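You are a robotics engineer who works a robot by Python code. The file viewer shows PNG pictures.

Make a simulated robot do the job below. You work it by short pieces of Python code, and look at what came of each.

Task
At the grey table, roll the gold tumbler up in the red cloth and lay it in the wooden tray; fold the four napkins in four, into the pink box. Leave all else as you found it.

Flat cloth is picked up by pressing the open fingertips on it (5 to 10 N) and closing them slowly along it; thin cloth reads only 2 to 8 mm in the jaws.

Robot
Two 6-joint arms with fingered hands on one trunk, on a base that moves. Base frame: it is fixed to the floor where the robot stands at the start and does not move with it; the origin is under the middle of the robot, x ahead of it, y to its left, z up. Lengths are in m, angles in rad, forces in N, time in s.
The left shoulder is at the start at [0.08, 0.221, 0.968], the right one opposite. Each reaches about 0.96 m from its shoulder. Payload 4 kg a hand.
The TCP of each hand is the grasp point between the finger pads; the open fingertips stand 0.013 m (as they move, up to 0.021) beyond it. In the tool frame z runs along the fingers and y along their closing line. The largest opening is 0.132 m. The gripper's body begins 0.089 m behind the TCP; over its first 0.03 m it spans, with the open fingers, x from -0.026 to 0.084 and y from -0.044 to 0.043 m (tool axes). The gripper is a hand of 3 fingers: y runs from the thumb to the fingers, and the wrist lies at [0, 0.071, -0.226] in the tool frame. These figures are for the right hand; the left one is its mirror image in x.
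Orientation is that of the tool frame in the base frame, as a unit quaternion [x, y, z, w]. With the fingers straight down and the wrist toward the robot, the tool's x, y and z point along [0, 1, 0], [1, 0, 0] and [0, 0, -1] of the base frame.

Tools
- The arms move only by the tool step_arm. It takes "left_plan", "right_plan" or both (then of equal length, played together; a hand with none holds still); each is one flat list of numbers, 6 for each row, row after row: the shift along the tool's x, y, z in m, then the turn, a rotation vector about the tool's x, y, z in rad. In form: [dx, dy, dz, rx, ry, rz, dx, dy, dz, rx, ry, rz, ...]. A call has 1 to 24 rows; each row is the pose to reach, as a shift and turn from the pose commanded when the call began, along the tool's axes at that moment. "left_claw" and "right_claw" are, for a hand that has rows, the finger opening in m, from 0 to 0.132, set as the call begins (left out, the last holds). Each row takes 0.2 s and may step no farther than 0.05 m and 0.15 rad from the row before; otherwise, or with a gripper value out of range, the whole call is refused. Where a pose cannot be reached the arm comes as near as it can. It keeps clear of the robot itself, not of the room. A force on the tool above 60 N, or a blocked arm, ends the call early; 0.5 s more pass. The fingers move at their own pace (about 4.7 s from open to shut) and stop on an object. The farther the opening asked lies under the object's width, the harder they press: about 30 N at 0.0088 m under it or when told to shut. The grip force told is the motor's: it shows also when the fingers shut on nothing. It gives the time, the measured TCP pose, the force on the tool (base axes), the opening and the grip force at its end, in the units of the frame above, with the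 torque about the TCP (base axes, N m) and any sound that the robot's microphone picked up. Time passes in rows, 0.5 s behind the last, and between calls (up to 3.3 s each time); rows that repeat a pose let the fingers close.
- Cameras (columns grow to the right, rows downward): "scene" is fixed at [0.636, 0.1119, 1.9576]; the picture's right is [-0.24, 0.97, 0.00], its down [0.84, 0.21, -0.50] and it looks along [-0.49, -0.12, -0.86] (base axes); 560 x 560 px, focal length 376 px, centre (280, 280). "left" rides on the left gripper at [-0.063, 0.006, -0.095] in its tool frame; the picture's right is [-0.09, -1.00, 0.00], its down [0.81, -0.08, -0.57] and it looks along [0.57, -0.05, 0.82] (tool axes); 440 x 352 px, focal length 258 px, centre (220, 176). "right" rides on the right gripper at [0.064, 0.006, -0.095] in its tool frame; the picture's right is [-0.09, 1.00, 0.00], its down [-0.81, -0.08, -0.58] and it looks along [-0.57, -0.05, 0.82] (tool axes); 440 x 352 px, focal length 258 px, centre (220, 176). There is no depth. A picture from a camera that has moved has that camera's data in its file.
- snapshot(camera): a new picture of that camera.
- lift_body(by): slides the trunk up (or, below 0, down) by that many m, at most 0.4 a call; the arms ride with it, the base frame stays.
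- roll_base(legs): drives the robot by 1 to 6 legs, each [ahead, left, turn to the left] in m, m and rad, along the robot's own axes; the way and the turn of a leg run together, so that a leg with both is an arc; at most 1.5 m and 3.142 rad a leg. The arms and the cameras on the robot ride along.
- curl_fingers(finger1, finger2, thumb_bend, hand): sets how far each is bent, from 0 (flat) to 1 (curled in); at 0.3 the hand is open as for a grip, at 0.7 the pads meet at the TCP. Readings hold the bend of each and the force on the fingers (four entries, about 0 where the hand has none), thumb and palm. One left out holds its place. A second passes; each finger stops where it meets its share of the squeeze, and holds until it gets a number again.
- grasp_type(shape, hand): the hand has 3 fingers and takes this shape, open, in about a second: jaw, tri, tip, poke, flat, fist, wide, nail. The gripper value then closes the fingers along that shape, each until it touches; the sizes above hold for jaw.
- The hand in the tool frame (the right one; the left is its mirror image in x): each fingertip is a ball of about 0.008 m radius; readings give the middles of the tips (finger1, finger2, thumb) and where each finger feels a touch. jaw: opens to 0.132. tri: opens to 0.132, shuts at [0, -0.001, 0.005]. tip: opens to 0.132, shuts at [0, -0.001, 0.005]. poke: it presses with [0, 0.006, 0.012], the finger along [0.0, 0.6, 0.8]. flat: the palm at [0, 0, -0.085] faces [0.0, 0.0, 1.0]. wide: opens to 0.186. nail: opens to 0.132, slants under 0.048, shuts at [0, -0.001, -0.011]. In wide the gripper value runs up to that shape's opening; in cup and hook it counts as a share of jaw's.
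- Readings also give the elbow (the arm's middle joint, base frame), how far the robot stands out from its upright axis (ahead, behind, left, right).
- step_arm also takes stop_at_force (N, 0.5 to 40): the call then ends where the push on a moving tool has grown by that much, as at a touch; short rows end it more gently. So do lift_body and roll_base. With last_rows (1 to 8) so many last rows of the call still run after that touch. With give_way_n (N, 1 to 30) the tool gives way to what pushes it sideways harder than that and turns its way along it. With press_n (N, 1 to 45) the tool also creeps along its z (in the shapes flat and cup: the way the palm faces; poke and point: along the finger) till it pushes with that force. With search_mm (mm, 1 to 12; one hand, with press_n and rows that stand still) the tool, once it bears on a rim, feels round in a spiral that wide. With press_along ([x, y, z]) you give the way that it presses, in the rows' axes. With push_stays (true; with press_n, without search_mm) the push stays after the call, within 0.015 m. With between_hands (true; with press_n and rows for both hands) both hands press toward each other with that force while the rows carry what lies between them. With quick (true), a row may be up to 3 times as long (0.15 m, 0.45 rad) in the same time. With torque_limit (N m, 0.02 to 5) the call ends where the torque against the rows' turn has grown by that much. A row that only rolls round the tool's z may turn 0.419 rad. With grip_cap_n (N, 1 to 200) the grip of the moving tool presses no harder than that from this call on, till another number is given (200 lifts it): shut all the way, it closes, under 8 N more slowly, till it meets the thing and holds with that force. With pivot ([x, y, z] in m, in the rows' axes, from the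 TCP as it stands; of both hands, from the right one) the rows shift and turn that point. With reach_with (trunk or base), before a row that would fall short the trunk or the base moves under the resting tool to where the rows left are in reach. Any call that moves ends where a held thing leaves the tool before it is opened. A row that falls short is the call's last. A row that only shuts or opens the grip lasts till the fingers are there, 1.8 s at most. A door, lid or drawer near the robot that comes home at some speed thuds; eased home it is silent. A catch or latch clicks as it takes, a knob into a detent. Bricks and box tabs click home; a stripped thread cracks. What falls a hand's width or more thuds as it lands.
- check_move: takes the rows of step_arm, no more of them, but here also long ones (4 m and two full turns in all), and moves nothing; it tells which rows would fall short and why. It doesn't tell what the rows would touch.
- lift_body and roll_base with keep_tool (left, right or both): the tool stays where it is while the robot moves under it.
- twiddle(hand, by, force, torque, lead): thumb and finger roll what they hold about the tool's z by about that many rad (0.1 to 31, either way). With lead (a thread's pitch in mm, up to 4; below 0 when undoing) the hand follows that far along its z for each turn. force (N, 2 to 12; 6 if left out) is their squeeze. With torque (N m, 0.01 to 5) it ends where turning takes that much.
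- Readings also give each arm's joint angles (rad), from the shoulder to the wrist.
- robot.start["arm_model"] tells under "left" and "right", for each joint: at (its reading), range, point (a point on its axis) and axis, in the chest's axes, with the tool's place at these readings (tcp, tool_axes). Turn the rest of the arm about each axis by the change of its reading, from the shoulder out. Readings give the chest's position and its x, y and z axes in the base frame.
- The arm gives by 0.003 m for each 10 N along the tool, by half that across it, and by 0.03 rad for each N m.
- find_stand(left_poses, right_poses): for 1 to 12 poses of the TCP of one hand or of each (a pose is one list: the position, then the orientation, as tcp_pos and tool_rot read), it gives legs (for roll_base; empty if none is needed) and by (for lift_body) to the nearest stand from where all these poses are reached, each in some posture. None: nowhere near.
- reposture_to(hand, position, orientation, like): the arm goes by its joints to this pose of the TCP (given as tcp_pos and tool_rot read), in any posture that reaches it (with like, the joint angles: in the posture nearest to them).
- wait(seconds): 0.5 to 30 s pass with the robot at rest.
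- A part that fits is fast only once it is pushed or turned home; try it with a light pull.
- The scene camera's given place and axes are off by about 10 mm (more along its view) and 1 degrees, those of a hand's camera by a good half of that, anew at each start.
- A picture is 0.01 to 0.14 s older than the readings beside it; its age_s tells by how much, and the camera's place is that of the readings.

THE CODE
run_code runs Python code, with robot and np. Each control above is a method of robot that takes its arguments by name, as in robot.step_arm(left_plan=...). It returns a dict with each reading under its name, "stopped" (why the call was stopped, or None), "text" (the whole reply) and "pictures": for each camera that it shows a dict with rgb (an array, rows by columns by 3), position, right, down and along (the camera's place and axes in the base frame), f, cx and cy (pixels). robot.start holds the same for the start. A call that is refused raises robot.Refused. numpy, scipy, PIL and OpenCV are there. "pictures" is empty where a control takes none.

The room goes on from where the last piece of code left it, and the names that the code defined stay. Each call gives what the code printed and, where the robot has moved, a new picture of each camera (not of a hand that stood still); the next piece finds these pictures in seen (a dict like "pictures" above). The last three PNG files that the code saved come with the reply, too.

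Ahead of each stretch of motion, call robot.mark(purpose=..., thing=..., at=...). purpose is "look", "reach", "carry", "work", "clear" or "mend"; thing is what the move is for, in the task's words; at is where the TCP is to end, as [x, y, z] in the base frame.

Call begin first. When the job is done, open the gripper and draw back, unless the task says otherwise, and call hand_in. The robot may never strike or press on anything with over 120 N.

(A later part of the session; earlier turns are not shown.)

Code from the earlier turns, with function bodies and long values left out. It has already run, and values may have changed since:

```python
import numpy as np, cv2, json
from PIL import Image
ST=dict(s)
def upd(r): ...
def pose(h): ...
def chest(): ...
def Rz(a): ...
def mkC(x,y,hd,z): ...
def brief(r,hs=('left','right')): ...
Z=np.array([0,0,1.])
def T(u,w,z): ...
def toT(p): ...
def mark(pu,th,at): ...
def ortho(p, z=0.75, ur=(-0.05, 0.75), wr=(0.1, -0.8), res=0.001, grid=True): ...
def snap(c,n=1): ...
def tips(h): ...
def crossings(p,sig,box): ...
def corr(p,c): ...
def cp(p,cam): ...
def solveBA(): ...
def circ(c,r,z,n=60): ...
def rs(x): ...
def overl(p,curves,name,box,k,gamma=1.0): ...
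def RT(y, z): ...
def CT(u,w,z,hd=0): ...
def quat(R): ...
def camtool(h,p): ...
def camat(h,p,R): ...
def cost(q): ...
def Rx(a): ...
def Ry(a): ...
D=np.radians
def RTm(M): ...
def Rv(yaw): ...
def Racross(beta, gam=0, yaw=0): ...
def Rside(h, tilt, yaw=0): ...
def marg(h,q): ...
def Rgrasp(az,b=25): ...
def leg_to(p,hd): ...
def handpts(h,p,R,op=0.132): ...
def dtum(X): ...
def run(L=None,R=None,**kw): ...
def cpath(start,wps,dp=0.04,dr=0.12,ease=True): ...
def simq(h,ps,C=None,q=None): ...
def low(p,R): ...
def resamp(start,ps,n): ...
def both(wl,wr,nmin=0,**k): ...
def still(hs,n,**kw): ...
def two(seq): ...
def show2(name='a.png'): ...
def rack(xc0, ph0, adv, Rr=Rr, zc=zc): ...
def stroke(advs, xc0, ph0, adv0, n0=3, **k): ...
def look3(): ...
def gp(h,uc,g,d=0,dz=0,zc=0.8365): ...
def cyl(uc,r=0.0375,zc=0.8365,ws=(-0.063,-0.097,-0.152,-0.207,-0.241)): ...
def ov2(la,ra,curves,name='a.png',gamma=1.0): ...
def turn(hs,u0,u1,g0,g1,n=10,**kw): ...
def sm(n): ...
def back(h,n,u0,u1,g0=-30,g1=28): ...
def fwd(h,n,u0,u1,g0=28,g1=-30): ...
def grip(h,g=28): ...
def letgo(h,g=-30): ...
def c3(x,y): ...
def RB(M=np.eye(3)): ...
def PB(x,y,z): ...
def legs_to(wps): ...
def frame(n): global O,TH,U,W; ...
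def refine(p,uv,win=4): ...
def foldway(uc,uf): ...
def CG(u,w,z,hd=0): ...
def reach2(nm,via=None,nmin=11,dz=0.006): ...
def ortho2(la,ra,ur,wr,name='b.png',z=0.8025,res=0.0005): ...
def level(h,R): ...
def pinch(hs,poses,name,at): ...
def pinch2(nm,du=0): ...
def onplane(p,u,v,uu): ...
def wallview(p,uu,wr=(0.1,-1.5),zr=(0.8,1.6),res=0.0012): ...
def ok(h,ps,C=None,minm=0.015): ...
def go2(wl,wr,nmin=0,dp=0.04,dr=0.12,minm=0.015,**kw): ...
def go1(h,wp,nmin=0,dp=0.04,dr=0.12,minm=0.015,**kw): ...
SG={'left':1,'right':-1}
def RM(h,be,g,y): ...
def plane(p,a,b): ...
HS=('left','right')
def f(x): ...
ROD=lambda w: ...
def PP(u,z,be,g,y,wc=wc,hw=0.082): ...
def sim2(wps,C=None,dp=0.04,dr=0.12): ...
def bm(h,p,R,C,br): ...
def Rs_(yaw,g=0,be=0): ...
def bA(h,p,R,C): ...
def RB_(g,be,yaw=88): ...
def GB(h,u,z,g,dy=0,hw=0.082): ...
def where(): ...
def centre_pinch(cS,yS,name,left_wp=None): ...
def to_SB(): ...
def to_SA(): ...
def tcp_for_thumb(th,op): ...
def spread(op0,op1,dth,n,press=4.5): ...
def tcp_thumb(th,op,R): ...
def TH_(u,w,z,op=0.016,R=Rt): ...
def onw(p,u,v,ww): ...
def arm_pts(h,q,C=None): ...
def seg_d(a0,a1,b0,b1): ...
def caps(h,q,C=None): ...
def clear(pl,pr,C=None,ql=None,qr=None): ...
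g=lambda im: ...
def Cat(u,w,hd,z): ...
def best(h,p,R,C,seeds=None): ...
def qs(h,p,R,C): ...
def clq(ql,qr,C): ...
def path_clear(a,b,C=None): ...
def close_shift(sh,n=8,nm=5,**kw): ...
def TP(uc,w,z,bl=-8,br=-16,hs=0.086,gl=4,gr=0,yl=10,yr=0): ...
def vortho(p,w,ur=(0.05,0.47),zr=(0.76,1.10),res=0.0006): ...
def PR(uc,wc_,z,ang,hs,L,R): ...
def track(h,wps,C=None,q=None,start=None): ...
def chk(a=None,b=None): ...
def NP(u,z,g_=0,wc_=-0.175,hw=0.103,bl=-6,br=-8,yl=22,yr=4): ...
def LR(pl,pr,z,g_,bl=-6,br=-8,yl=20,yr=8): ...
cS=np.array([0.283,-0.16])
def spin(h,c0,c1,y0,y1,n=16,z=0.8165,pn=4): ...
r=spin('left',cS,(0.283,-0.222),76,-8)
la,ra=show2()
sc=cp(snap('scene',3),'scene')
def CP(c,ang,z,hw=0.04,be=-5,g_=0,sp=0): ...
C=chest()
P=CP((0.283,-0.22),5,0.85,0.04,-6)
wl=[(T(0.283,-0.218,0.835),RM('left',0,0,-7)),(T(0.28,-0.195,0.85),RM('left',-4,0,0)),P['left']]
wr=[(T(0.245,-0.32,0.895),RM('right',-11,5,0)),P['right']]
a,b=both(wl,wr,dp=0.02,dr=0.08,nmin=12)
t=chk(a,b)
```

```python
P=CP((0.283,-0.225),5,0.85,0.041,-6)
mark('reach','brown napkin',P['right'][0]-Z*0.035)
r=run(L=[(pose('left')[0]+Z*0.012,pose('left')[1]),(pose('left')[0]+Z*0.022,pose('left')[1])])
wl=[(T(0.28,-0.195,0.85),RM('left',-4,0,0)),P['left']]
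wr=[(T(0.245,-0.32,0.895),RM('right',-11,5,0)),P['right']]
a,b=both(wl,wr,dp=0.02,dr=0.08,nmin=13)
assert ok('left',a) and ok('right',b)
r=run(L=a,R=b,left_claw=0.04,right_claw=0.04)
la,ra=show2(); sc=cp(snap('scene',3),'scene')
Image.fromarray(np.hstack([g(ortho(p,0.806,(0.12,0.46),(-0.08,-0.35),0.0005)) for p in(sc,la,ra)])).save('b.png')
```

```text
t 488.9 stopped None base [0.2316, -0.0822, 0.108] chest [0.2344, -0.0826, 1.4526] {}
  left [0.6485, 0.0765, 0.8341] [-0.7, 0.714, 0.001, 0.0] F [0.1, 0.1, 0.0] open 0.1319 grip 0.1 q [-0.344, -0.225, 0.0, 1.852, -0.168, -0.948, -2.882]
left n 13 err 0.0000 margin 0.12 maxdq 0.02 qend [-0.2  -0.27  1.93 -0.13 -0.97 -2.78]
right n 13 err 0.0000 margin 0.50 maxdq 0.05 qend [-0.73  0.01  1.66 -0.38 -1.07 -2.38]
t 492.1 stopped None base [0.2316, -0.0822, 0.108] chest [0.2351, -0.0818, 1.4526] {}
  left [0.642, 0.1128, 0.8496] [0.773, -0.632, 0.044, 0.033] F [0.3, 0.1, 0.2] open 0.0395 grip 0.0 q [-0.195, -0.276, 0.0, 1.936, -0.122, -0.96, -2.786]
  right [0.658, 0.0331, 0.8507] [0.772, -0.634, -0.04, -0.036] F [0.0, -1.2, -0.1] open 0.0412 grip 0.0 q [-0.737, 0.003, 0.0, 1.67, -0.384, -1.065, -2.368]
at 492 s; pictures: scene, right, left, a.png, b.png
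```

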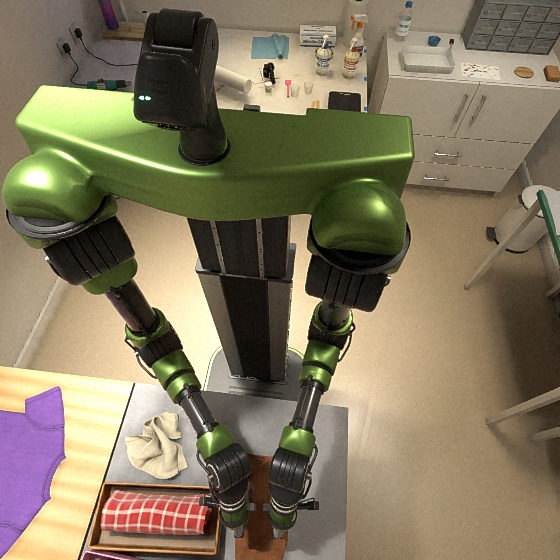

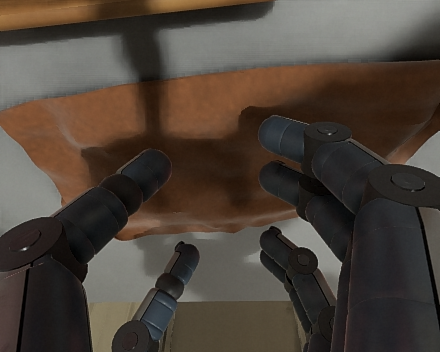

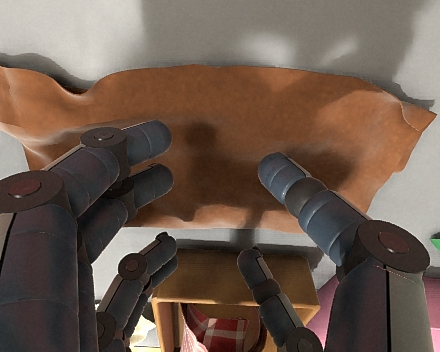

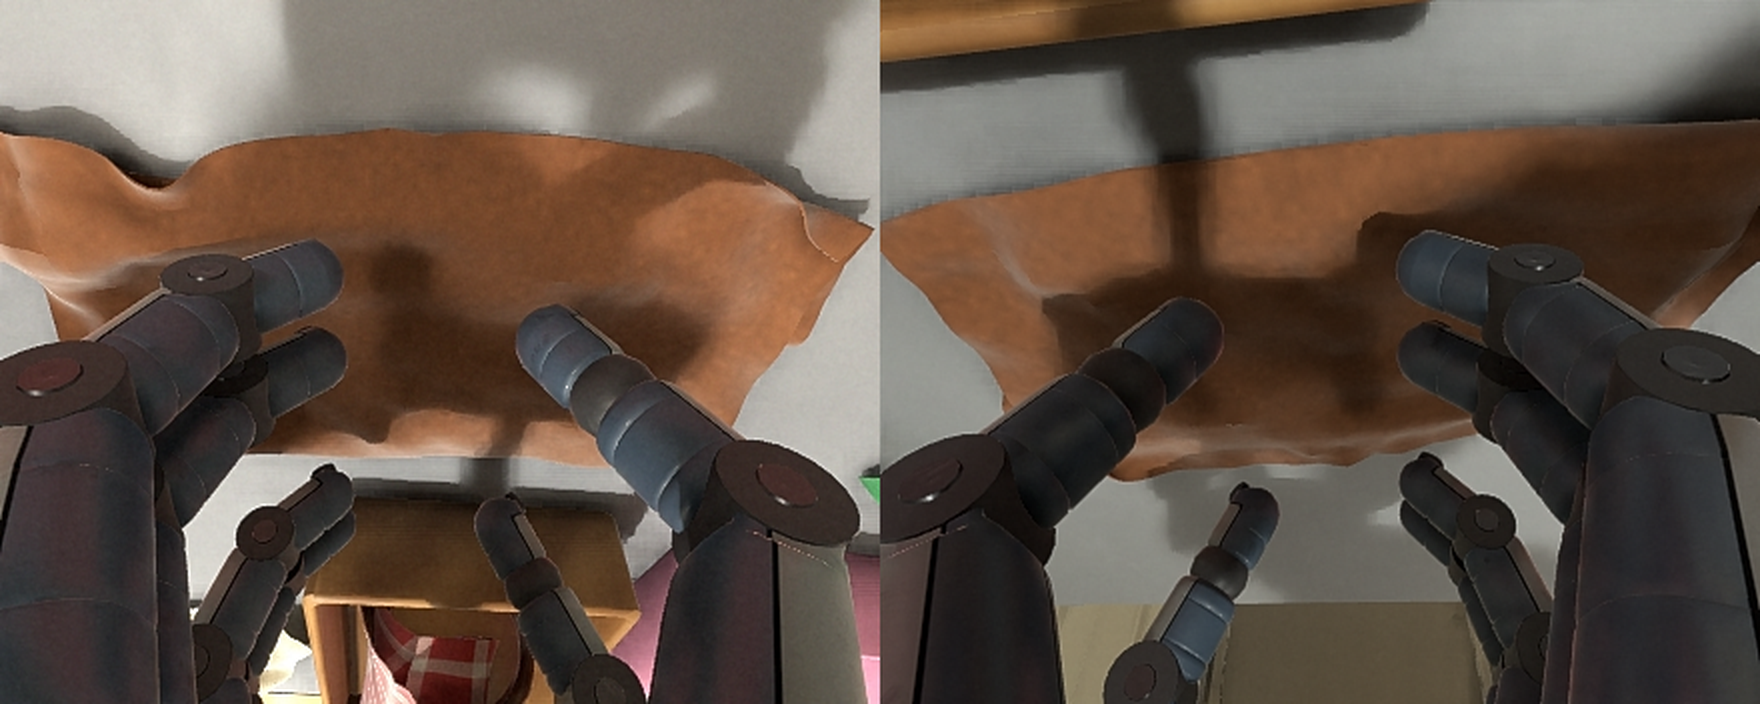

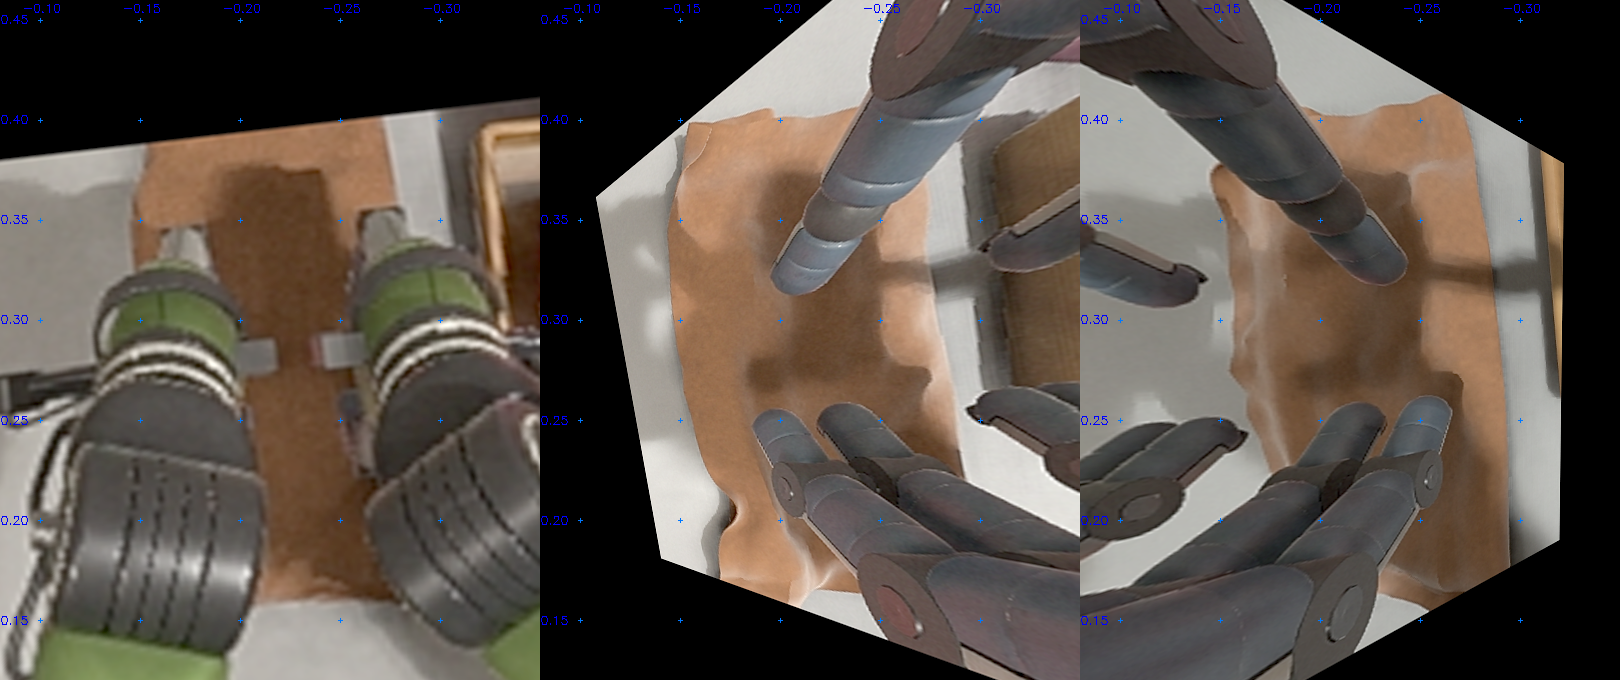

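```python
P=CP((0.283,-0.224),3.5,0.8185,0.041,-6)
Pl=(P['left'][0],level('left',P['left'][1])); Pr=(P['right'][0],level('right',P['right'][1]))
a,b=both([Pl],[Pr],dp=0.025,nmin=2); print(path_clear(a,b))
mark('work','brown napkin',Pr[0])
r=run(L=a,R=b)
r=still(HS,4,press_n=6)
for h in HS: print(h,toT(tips(h)).round(4).tolist())
r=still(HS,9,press_n=6,grip_cap_n=10,left_claw=0.0,right_claw=0.0)
for h in HS: print(h,ST[h+'_fingertips'])
la,ra=show2()
```

```text
[0.008 0.008]
t 493.1 stopped None base [0.2317, -0.0822, 0.108] chest [0.2351, -0.0818, 1.4527] {}
  left [0.6419, 0.1145, 0.8182] [0.764, -0.642, 0.028, 0.047] F [-0.1, 0.2, 0.7] open 0.0395 grip 0.1 q [-0.18, -0.246, 0.0, 1.829, -0.087, -0.918, -2.834]
  right [0.6563, 0.0336, 0.8184] [0.766, -0.64, -0.045, -0.029] F [-0.1, -1.3, -0.2] open 0.0412 grip 0.0 q [-0.738, 0.017, 0.0, 1.566, -0.403, -1.002, -2.314]
t 494.0 stopped None base [0.2316, -0.0823, 0.108] chest [0.2336, -0.0824, 1.453] {}
  left [0.6422, 0.1138, 0.8158] [0.764, -0.643, 0.029, 0.045] F [-0.2, 0.9, 6.3] open 0.0398 grip 0.0 q [-0.182, -0.244, 0.0, 1.817, -0.089, -0.904, -2.831]
  right [0.6561, 0.0336, 0.8148] [0.766, -0.64, -0.044, -0.029] F [-0.1, -2.3, 7.3] open 0.0417 grip 0.0 q [-0.738, 0.021, 0.0, 1.548, -0.407, -0.991, -2.309]
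left [[0.2514, -0.1729, 0.8091], [0.2531, -0.198, 0.8126], [0.3091, -0.1823, 0.8111]]
right [[0.258, -0.278, 0.8089], [0.2566, -0.2542, 0.8123], [0.3135, -0.2619, 0.8102]]
t 498.2 stopped None base [0.2316, -0.0822, 0.108] chest [0.2339, -0.0821, 1.4527] {}
  left [0.642, 0.1133, 0.8161] [0.764, -0.642, 0.029, 0.047] F [-0.2, -0.3, 6.2] open 0.0 grip 10.3 q [-0.183, -0.244, 0.0, 1.82, -0.089, -0.909, -2.829]
  right [0.6564, 0.0348, 0.8158] [0.766, -0.64, -0.044, -0.03] F [-0.6, -0.3, 5.0] open 0.0 grip 10.5 q [-0.74, 0.021, 0.0, 1.552, -0.407, -0.991, -2.307]
left [[-0.0121, 0.0063, 0.0057], [0.0118, 0.0048, 0.0061], [0.0005, -0.01, 0.0036]]
right [[0.0119, 0.0068, 0.005], [-0.0113, 0.0053, 0.0056], [-0.0005, -0.0066, 0.005]]
at 498 s; pictures: scene, right, left, a.png
```

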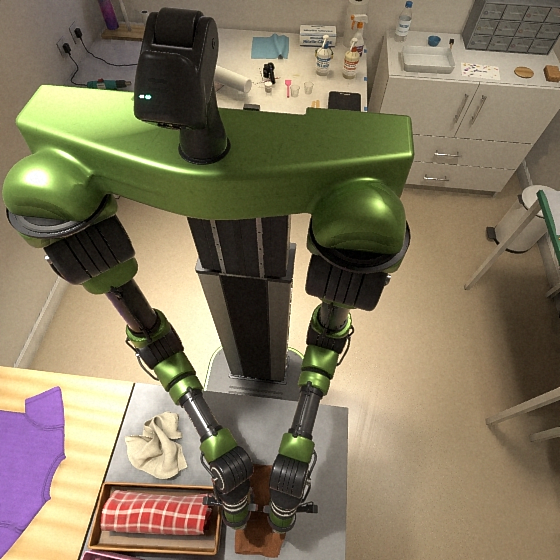

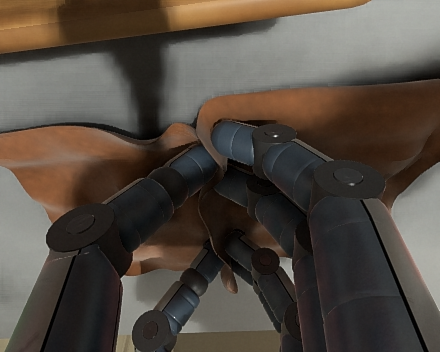

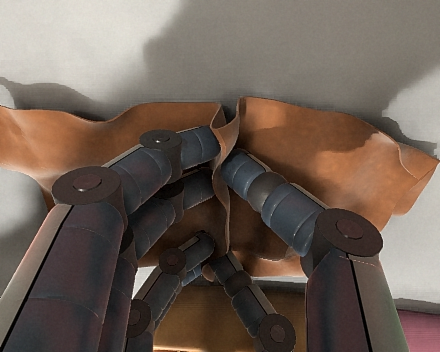

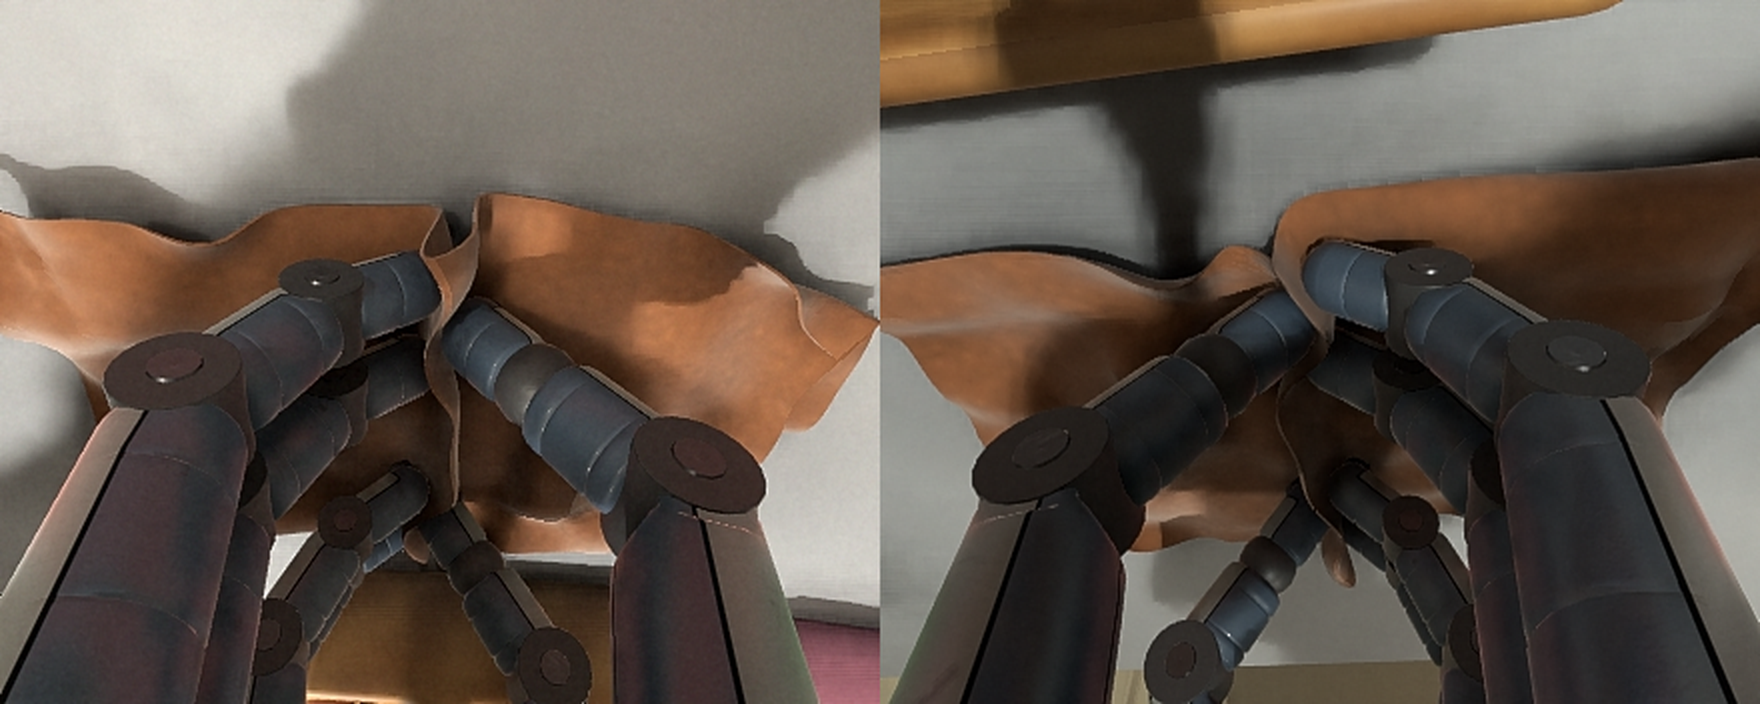

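```python
wps=[CP((0.283,-0.224),3.5,0.90,0.041,-6),CP((0.30,-0.232),3,0.97,0.041,-6.5),CP((0.36,-0.27),1,1.015,0.041,-7)]
a,b=both([w['left'] for w in wps],[w['right'] for w in wps],dp=0.025)
print(path_clear(a,b)); assert ok('left',a) and ok('right',b)
mark('carry','brown napkin',T(0.555,-0.45,0.826))
r=run(L=a,R=b)
la,ra=show2()
C=chest()
for (u,z,g_) in ((0.43,0.96,-5),(0.47,0.93,-8),(0.53,0.87,5),(0.555,0.826,15)):
    P=CP((u,-0.41),-2,z,0.041,-7,g_); ql,ml=qs('left',*P['left'],C); qr,mr=qs('right',*P['right'],C); print(u,round(ml,2),round(mr,2),round(clq(ql,qr,C),3),ql.round(2),qr.round(2))
```

```text
[0.007 0.007 0.008 0.008 0.009 0.01  0.011 0.012 0.012 0.013 0.014]
left n 11 err 0.0000 margin 0.14 maxdq 0.07 qend [-0.25  0.07  2.09 -0.08 -1.45 -2.85]
right n 11 err 0.0000 margin 0.37 maxdq 0.07 qend [-0.54  0.19  1.93 -0.24 -1.45 -2.64]
t 501.0 stopped None base [0.2316, -0.0822, 0.108] chest [0.236, -0.0819, 1.4526] {}
  left [0.7261, 0.0766, 1.0119] [0.752, -0.657, 0.044, 0.043] F [0.0, -1.0, -0.2] open 0.0 grip 10.1 q [-0.253, 0.061, 0.0, 2.093, -0.086, -1.456, -2.843]
  right [0.7363, -0.0046, 1.0116] [0.753, -0.655, -0.049, -0.038] F [-0.5, 0.5, -0.7] open 0.0 grip 9.6 q [-0.536, 0.18, 0.0, 1.939, -0.232, -1.454, -2.641]
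0.43 0.34 0.11 0.014 [-0.47  0.36  1.54 -0.16 -1.3  -2.66] [-0.17  0.22  1.73 -0.03 -1.34 -2.89]
0.47 0.32 0.1 0.014 [-0.43  0.48  1.27 -0.13 -1.19 -2.68] [-0.15  0.34  1.48 -0.01 -1.25 -2.9 ]
0.53 0.41 0.11 0.014 [-0.42  0.52  0.99 -0.27 -0.75 -2.59] [-0.15  0.36  1.23 -0.05 -0.8  -2.89]
0.555 0.71 0.18 0.014 [-0.42  0.55  0.75 -0.59 -0.41 -2.28] [-0.16  0.37  1.04 -0.15 -0.45 -2.82]
at 501 s; pictures: scene, right, left, a.png
```

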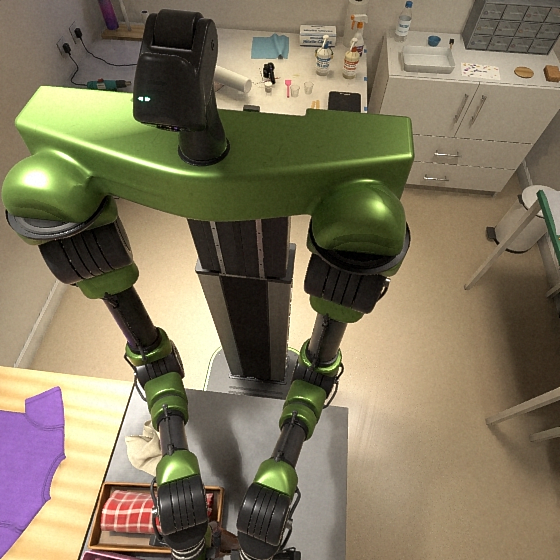

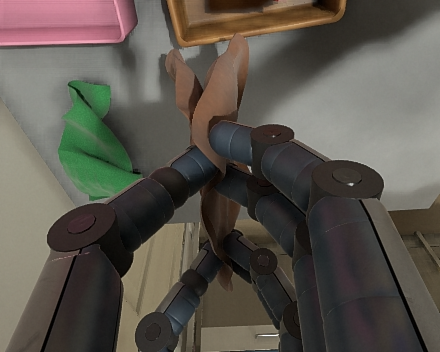

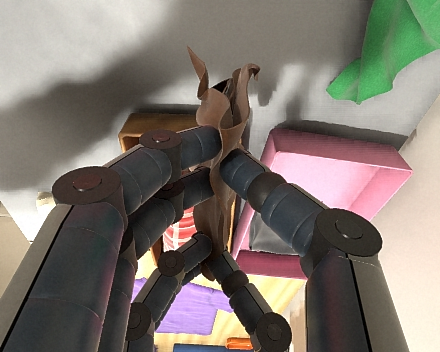

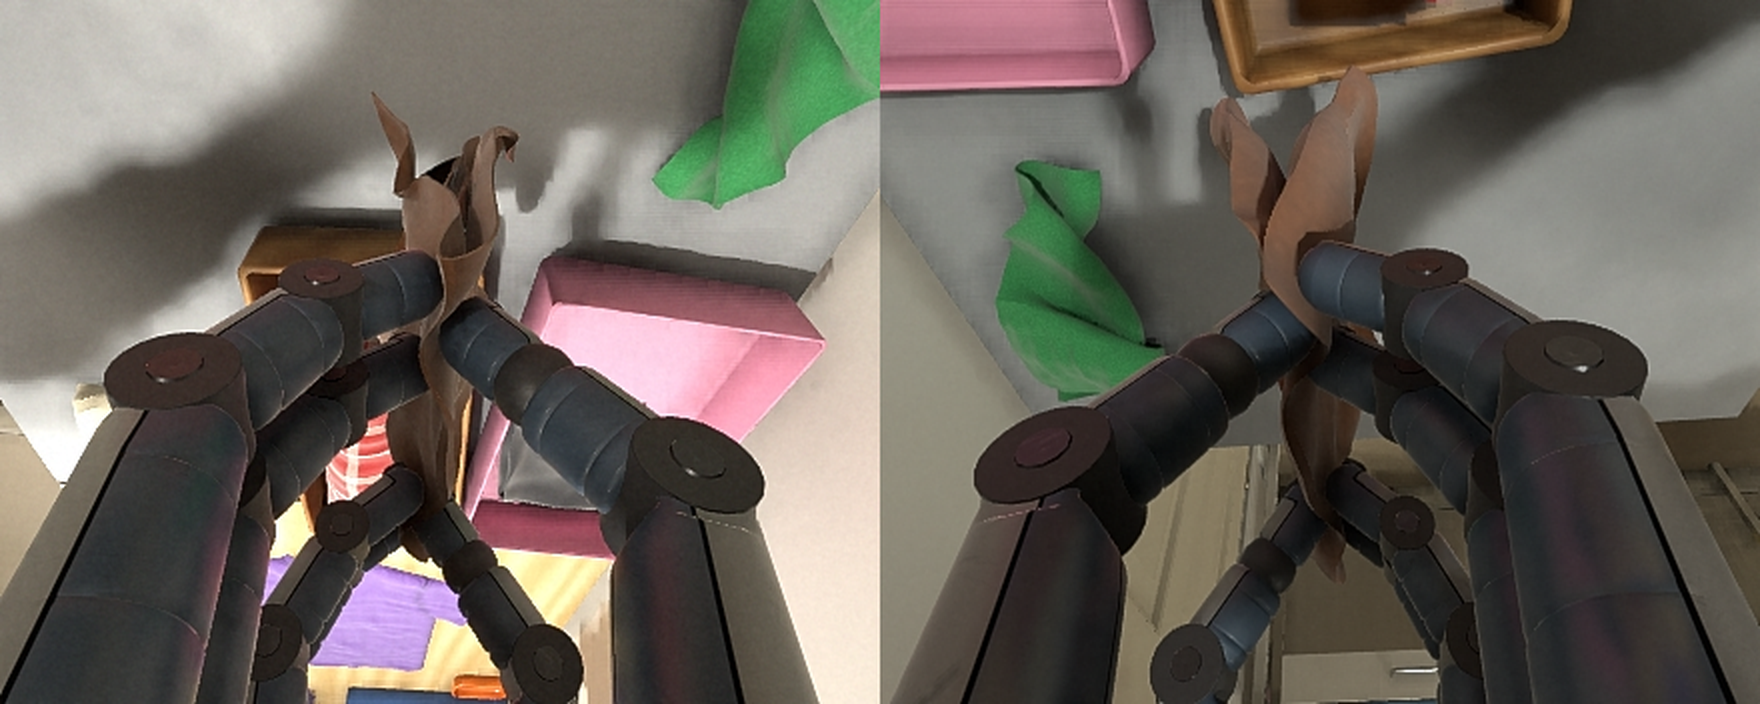

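```python
la=cp(snap('left',4),'left'); ra=cp(snap('right',4),'right')
Image.fromarray(np.hstack([ortho(la,0.854,(0.36,0.66),(-0.28,-0.68),0.0006),ortho(la,0.803,(0.36,0.66),(-0.28,-0.68),0.0006)])).save('a.png')
Image.fromarray(np.hstack([ortho(ra,0.854,(0.36,0.66),(-0.28,-0.48),0.0006),ortho(ra,0.803,(0.36,0.66),(-0.28,-0.48),0.0006)])).save('b.png')
C=chest()
for (u,z,g_) in ((0.45,0.96,-15),(0.45,0.93,-22),(0.48,0.915,-20),(0.53,0.895,-5),(0.575,0.865,15),(0.56,0.828,22)):
    P=CP((u,-0.41),-2,z,0.041,-7,g_); ql,ml=qs('left',*P['left'],C); qr,mr=qs('right',*P['right'],C); print(u,round(ml,2),round(mr,2),round(clq(ql,qr,C),3),ql.round(2),qr.round(2))
```

```text
0.45 0.31 0.1 0.014 [-0.42  0.52  1.31 -0.08 -1.38 -2.7 ] [-0.15  0.38  1.52  0.02 -1.45 -2.9 ]
0.45 0.3 0.1 0.014 [-0.4   0.59  1.09 -0.03 -1.35 -2.71] [-0.14  0.45  1.33  0.04 -1.45 -2.9 ]
0.48 0.28 0.09 0.014 [-0.39  0.67  0.91 -0.03 -1.22 -2.72] [-0.13  0.51  1.18  0.04 -1.33 -2.91]
0.53 0.32 0.09 0.014 [-0.39  0.64  0.9  -0.14 -0.93 -2.68] [-0.14  0.48  1.16 -0.01 -1.02 -2.92]
0.575 0.57 0.14 0.014 [-0.41  0.57  0.83 -0.46 -0.5  -2.43] [-0.15  0.4   1.1  -0.12 -0.54 -2.86]
0.56 0.75 0.3 0.014 [-0.44  0.5   0.78 -0.9  -0.34 -2.  ] [-0.17  0.32  1.07 -0.28 -0.31 -2.71]
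at 502 s; pictures: a.png, b.png
```

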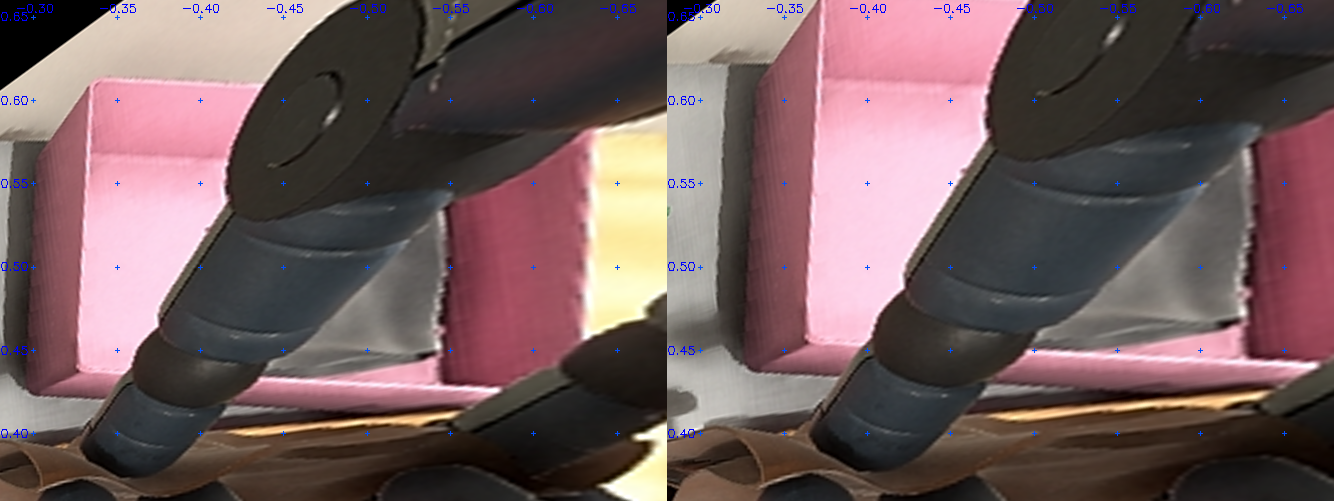

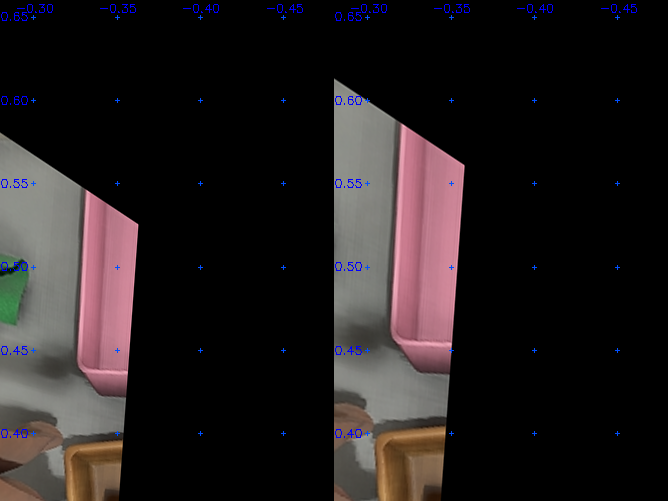

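```python
def BP(u,z,g_,wc_=-0.416,be=-7.5):
    P=CP((u,wc_-0.04*(u-0.45)),-2.5,z,0.041,be,g_); P['right']=(P['right'][0],RM('right',be,g_,4.5)); return P
wps=[CP((0.44,-0.35),-1,1.018,0.041,-7.3),BP(0.485,1.0,-3),BP(0.482,0.955,-10),BP(0.458,0.935,-20),BP(0.456,0.914,-22)]
a,b=both([w['left'] for w in wps],[w['right'] for w in wps],dp=0.02,dr=0.06)
print(path_clear(a,b)); assert ok('left',a) and ok('right',b)
t=chk(a,b); assert 'every row' in t
r=run(L=a,R=b)
la,ra=show2()
```

```text
[0.015 0.015 0.015 0.015 0.016 0.016 0.016 0.017 0.017 0.016 0.017 0.017 0.017 0.018 0.018 0.018 0.018]
left n 17 err 0.0000 margin 0.17 maxdq 0.09 qend [-0.41  0.62  0.99 -0.02 -1.28 -2.71]
right n 17 err 0.0000 margin 0.13 maxdq 0.07 qend [-0.12  0.45  1.27  0.04 -1.39 -2.88]
every row is in reach
left fingertips at the last pose, as now bent (base frame): [[0.831, -0.046, 0.91], [0.834, -0.07, 0.912], [0.848, -0.057, 0.906]]
right fingertips at the last pose, as now bent (base frame): [[0.838, -0.151, 0.911], [0.839, -0.127, 0.913], [0.851, -0.139, 0.909]]
t 505.5 stopped None base [0.2316, -0.0822, 0.108] chest [0.2379, -0.0828, 1.4526] {}
  left [0.8399, -0.0583, 0.9137] [0.725, -0.659, -0.084, 0.182] F [0.0, -3.1, 1.0] open 0.0 grip 10.4 q [-0.412, 0.614, 0.0, 1.014, -0.024, -1.293, -2.704]
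  right [0.8468, -0.1406, 0.9145] [0.696, -0.691, -0.176, 0.091] F [0.6, 0.9, -0.1] open 0.0 grip 10.3 q [-0.122, 0.443, 0.0, 1.299, 0.031, -1.403, -2.875]
at 506 s; pictures: scene, right, left, a.png
```

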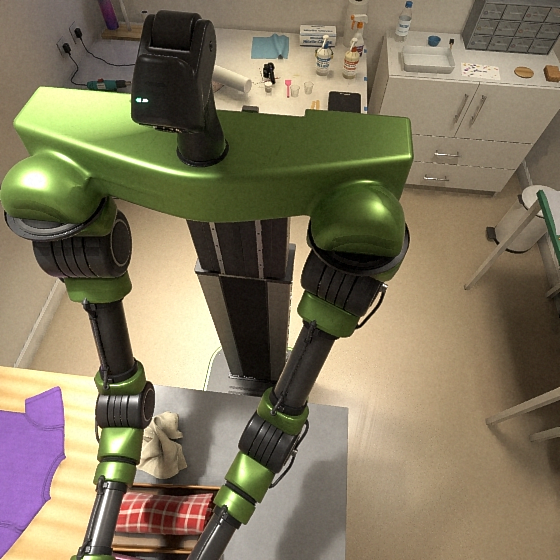

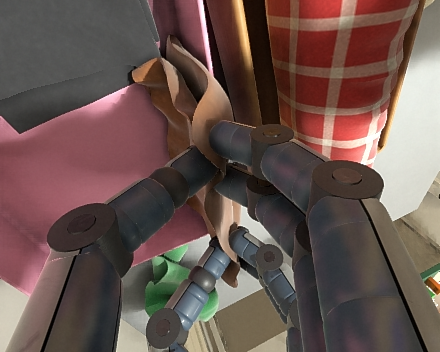

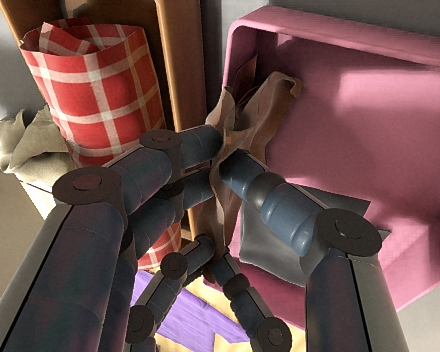

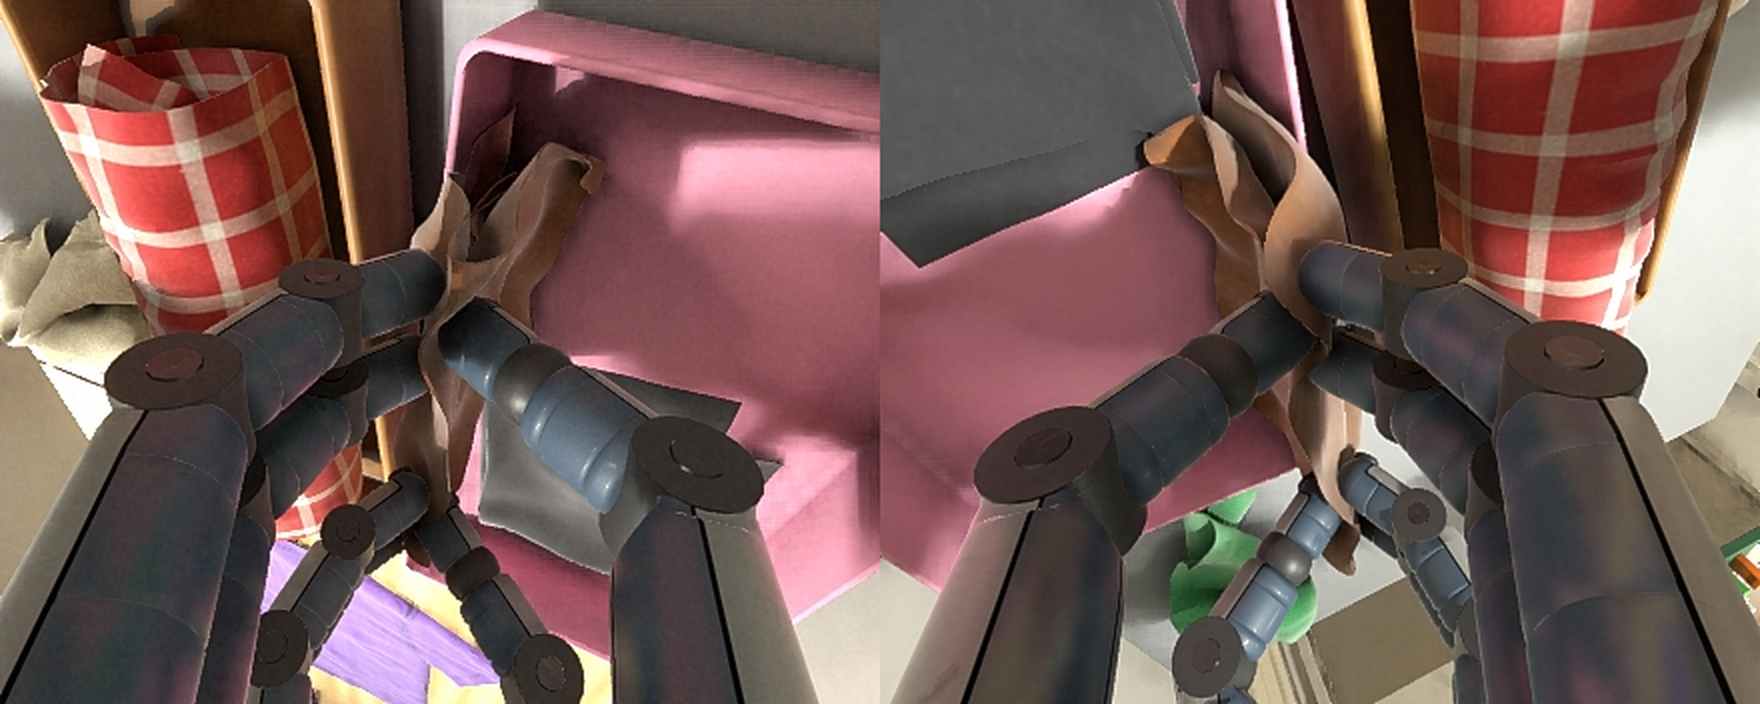

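```python
wps=[BP(0.48,0.921,-20),BP(0.515,0.913,-10),BP(0.55,0.89,6),BP(0.571,0.864,20)]
a,b=both([w['left'] for w in wps],[w['right'] for w in wps],dp=0.018,dr=0.07)
print(path_clear(a,b)); assert ok('left',a) and ok('right',b)
r=run(L=a,R=b)
P=BP(0.564,0.832,22); r=go2([P['left']],[P['right']],dp=0.012,stop_at_force=5)
la,ra=show2()
Image.fromarray(np.hstack([g(ortho(p,0.81,(0.40,0.64),(-0.30,-0.54),0.0004)) for p in(la,ra)])).save('b.png')
```

```text
[0.018 0.018 0.017 0.017 0.017 0.016 0.016 0.015 0.015 0.015 0.014 0.014]
left n 12 err 0.0000 margin 0.29 maxdq 0.12 qend [-0.43  0.52  0.89 -0.6  -0.43 -2.3 ]
right n 12 err 0.0000 margin 0.12 maxdq 0.11 qend [-0.15  0.33  1.17 -0.22 -0.46 -2.75]
t 508.5 stopped None base [0.2316, -0.0822, 0.108] chest [0.2377, -0.0827, 1.4526] {}
  left [0.9551, -0.0475, 0.8638] [0.711, -0.679, 0.165, -0.082] F [0.4, -1.0, 0.6] open 0.0 grip 10.1 q [-0.435, 0.51, 0.0, 0.901, -0.592, -0.438, -2.318]
  right [0.96, -0.1292, 0.8639] [0.715, -0.674, 0.073, -0.169] F [-1.1, 1.5, -0.2] open 0.0 grip 10.2 q [-0.152, 0.326, 0.0, 1.189, -0.218, -0.471, -2.749]
left n 4 err 0.0000 margin 0.73 maxdq 0.10 qend [-0.44  0.52  0.77 -0.89 -0.33 -2.  ]
right n 4 err 0.0000 margin 0.28 maxdq 0.04 qend [-0.16  0.32  1.08 -0.33 -0.33 -2.63]
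t 510.6 stopped None base [0.2316, -0.0822, 0.108] chest [0.2373, -0.0828, 1.4526] {}
  left [0.9481, -0.0493, 0.832] [0.706, -0.679, 0.176, -0.096] F [0.4, -0.5, 1.0] open 0.0 grip 9.8 q [-0.445, 0.513, 0.0, 0.78, -0.876, -0.333, -2.023]
  right [0.9544, -0.1305, 0.8326] [0.714, -0.67, 0.085, -0.183] F [-0.9, 1.5, 0.2] open 0.0 grip 10.2 q [-0.155, 0.312, 0.0, 1.096, -0.316, -0.333, -2.649]
at 511 s; pictures: scene, right, left, a.png, b.png
```

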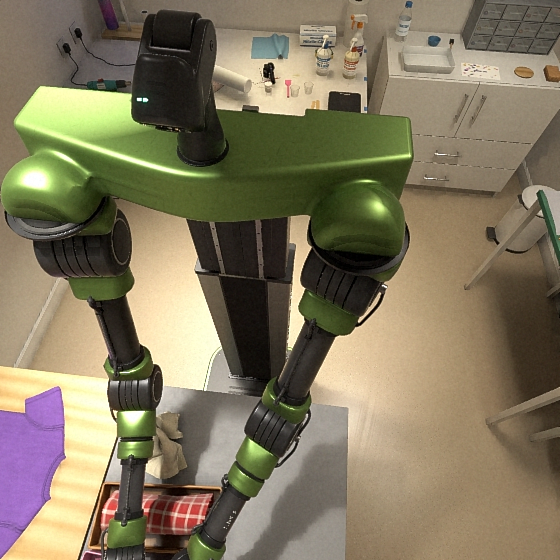

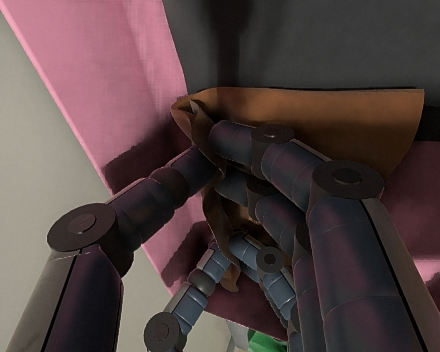

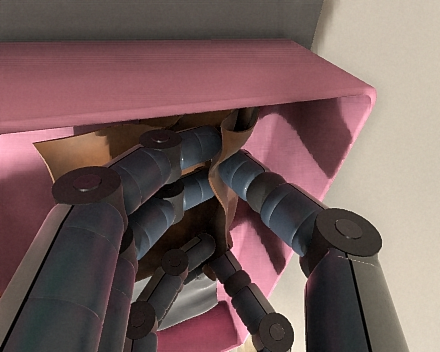

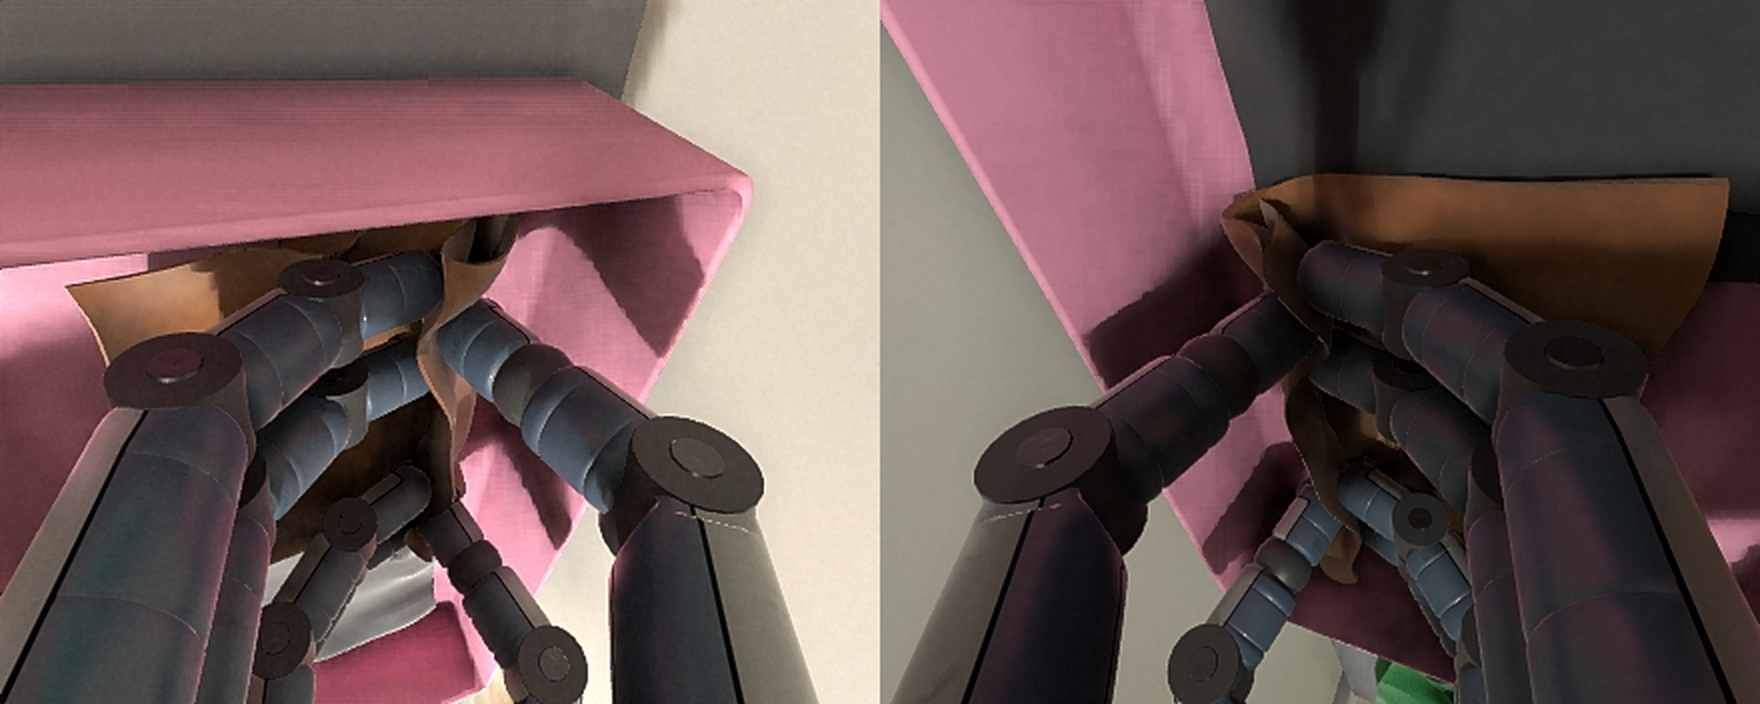

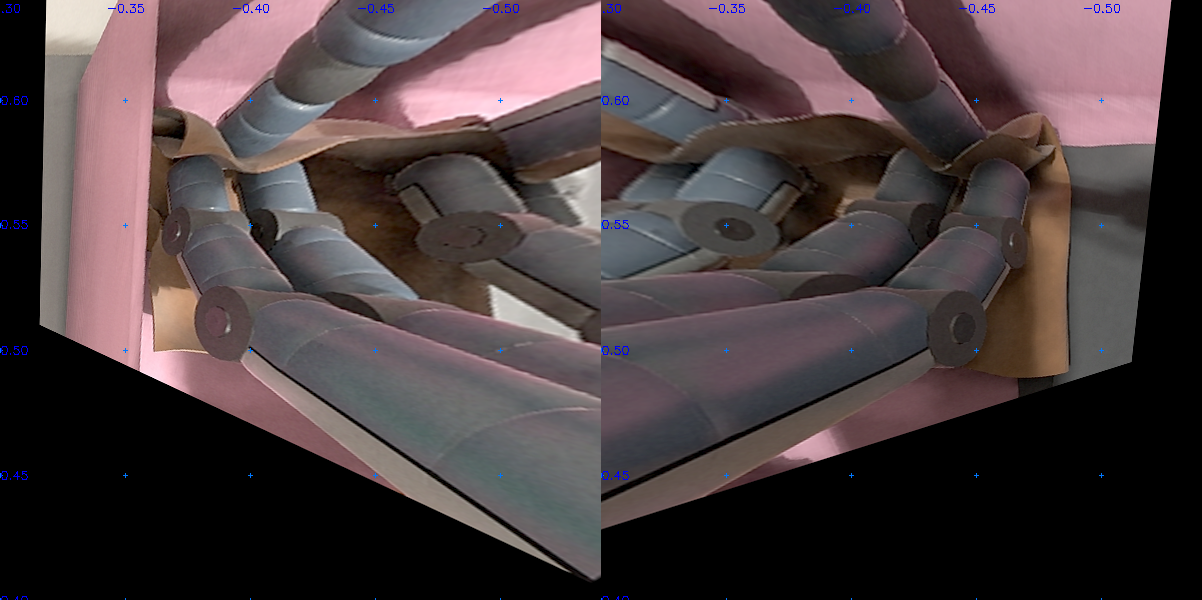

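```python
P=BP(0.541,0.824,18); r=go2([P['left']],[P['right']],dp=0.01,stop_at_force=6)
mark('clear','brown napkin',T(0.53,-0.46,0.93))
wps=[BP(0.542,0.826,18),BP(0.549,0.834,18),BP(0.553,0.856,16),BP(0.53,0.935,6,be=-9)]
a,b=both([w['left'] for w in wps],[w['right'] for w in wps],dp=0.02,dr=0.07)
a=[pose('left')]*4+a; b=[pose('right')]*4+b
assert ok('left',a) and ok('right',b)
r=run(L=a,R=b,left_claw=0.024,right_claw=0.024)
la,ra=show2()
Image.fromarray(np.hstack([g(ortho(p,0.81,(0.40,0.64),(-0.30,-0.54),0.0004)) for p in(la,ra)])).save('b.png')
```

```text
left n 4 err 0.0000 margin 0.75 maxdq 0.06 qend [-0.45  0.48  0.84 -0.68 -0.4  -2.2 ]
right n 4 err 0.0000 margin 0.30 maxdq 0.03 qend [-0.16  0.29  1.14 -0.25 -0.42 -2.7 ]
t 512.4 stopped None base [0.2317, -0.0822, 0.108] chest [0.2372, -0.0827, 1.4527] {}
  left [0.9254, -0.0498, 0.8241] [0.714, -0.678, 0.158, -0.072] F [1.2, -0.8, 1.2] open 0.0 grip 9.9 q [-0.452, 0.464, 0.0, 0.862, -0.688, -0.4, -2.19]
  right [0.9311, -0.1312, 0.8245] [0.716, -0.678, 0.065, -0.155] F [0.4, 1.6, 1.6] open 0.0 grip 10.1 q [-0.166, 0.279, 0.0, 1.15, -0.274, -0.424, -2.684]
left n 11 err 0.0000 margin 0.34 maxdq 0.12 qend [-0.42  0.49  1.21 -0.2  -0.91 -2.66]
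right n 11 err 0.0000 margin 0.13 maxdq 0.10 qend [-0.13  0.34  1.45 -0.04 -0.97 -2.88]
t 516.4 stopped None base [0.2316, -0.0822, 0.108] chest [0.2376, -0.0828, 1.4526] {}
  left [0.9144, -0.0508, 0.9349] [0.727, -0.68, 0.092, 0.017] F [0.4, 0.7, -0.3] open 0.0241 grip 0.0 q [-0.421, 0.489, 0.0, 1.225, -0.197, -0.922, -2.653]
  right [0.9195, -0.1341, 0.9339] [0.718, -0.689, -0.022, -0.093] F [0.4, -0.6, -1.1] open 0.0244 grip 0.1 q [-0.129, 0.335, 0.0, 1.459, -0.031, -0.977, -2.876]
at 516 s; pictures: scene, right, left, a.png, b.png
```

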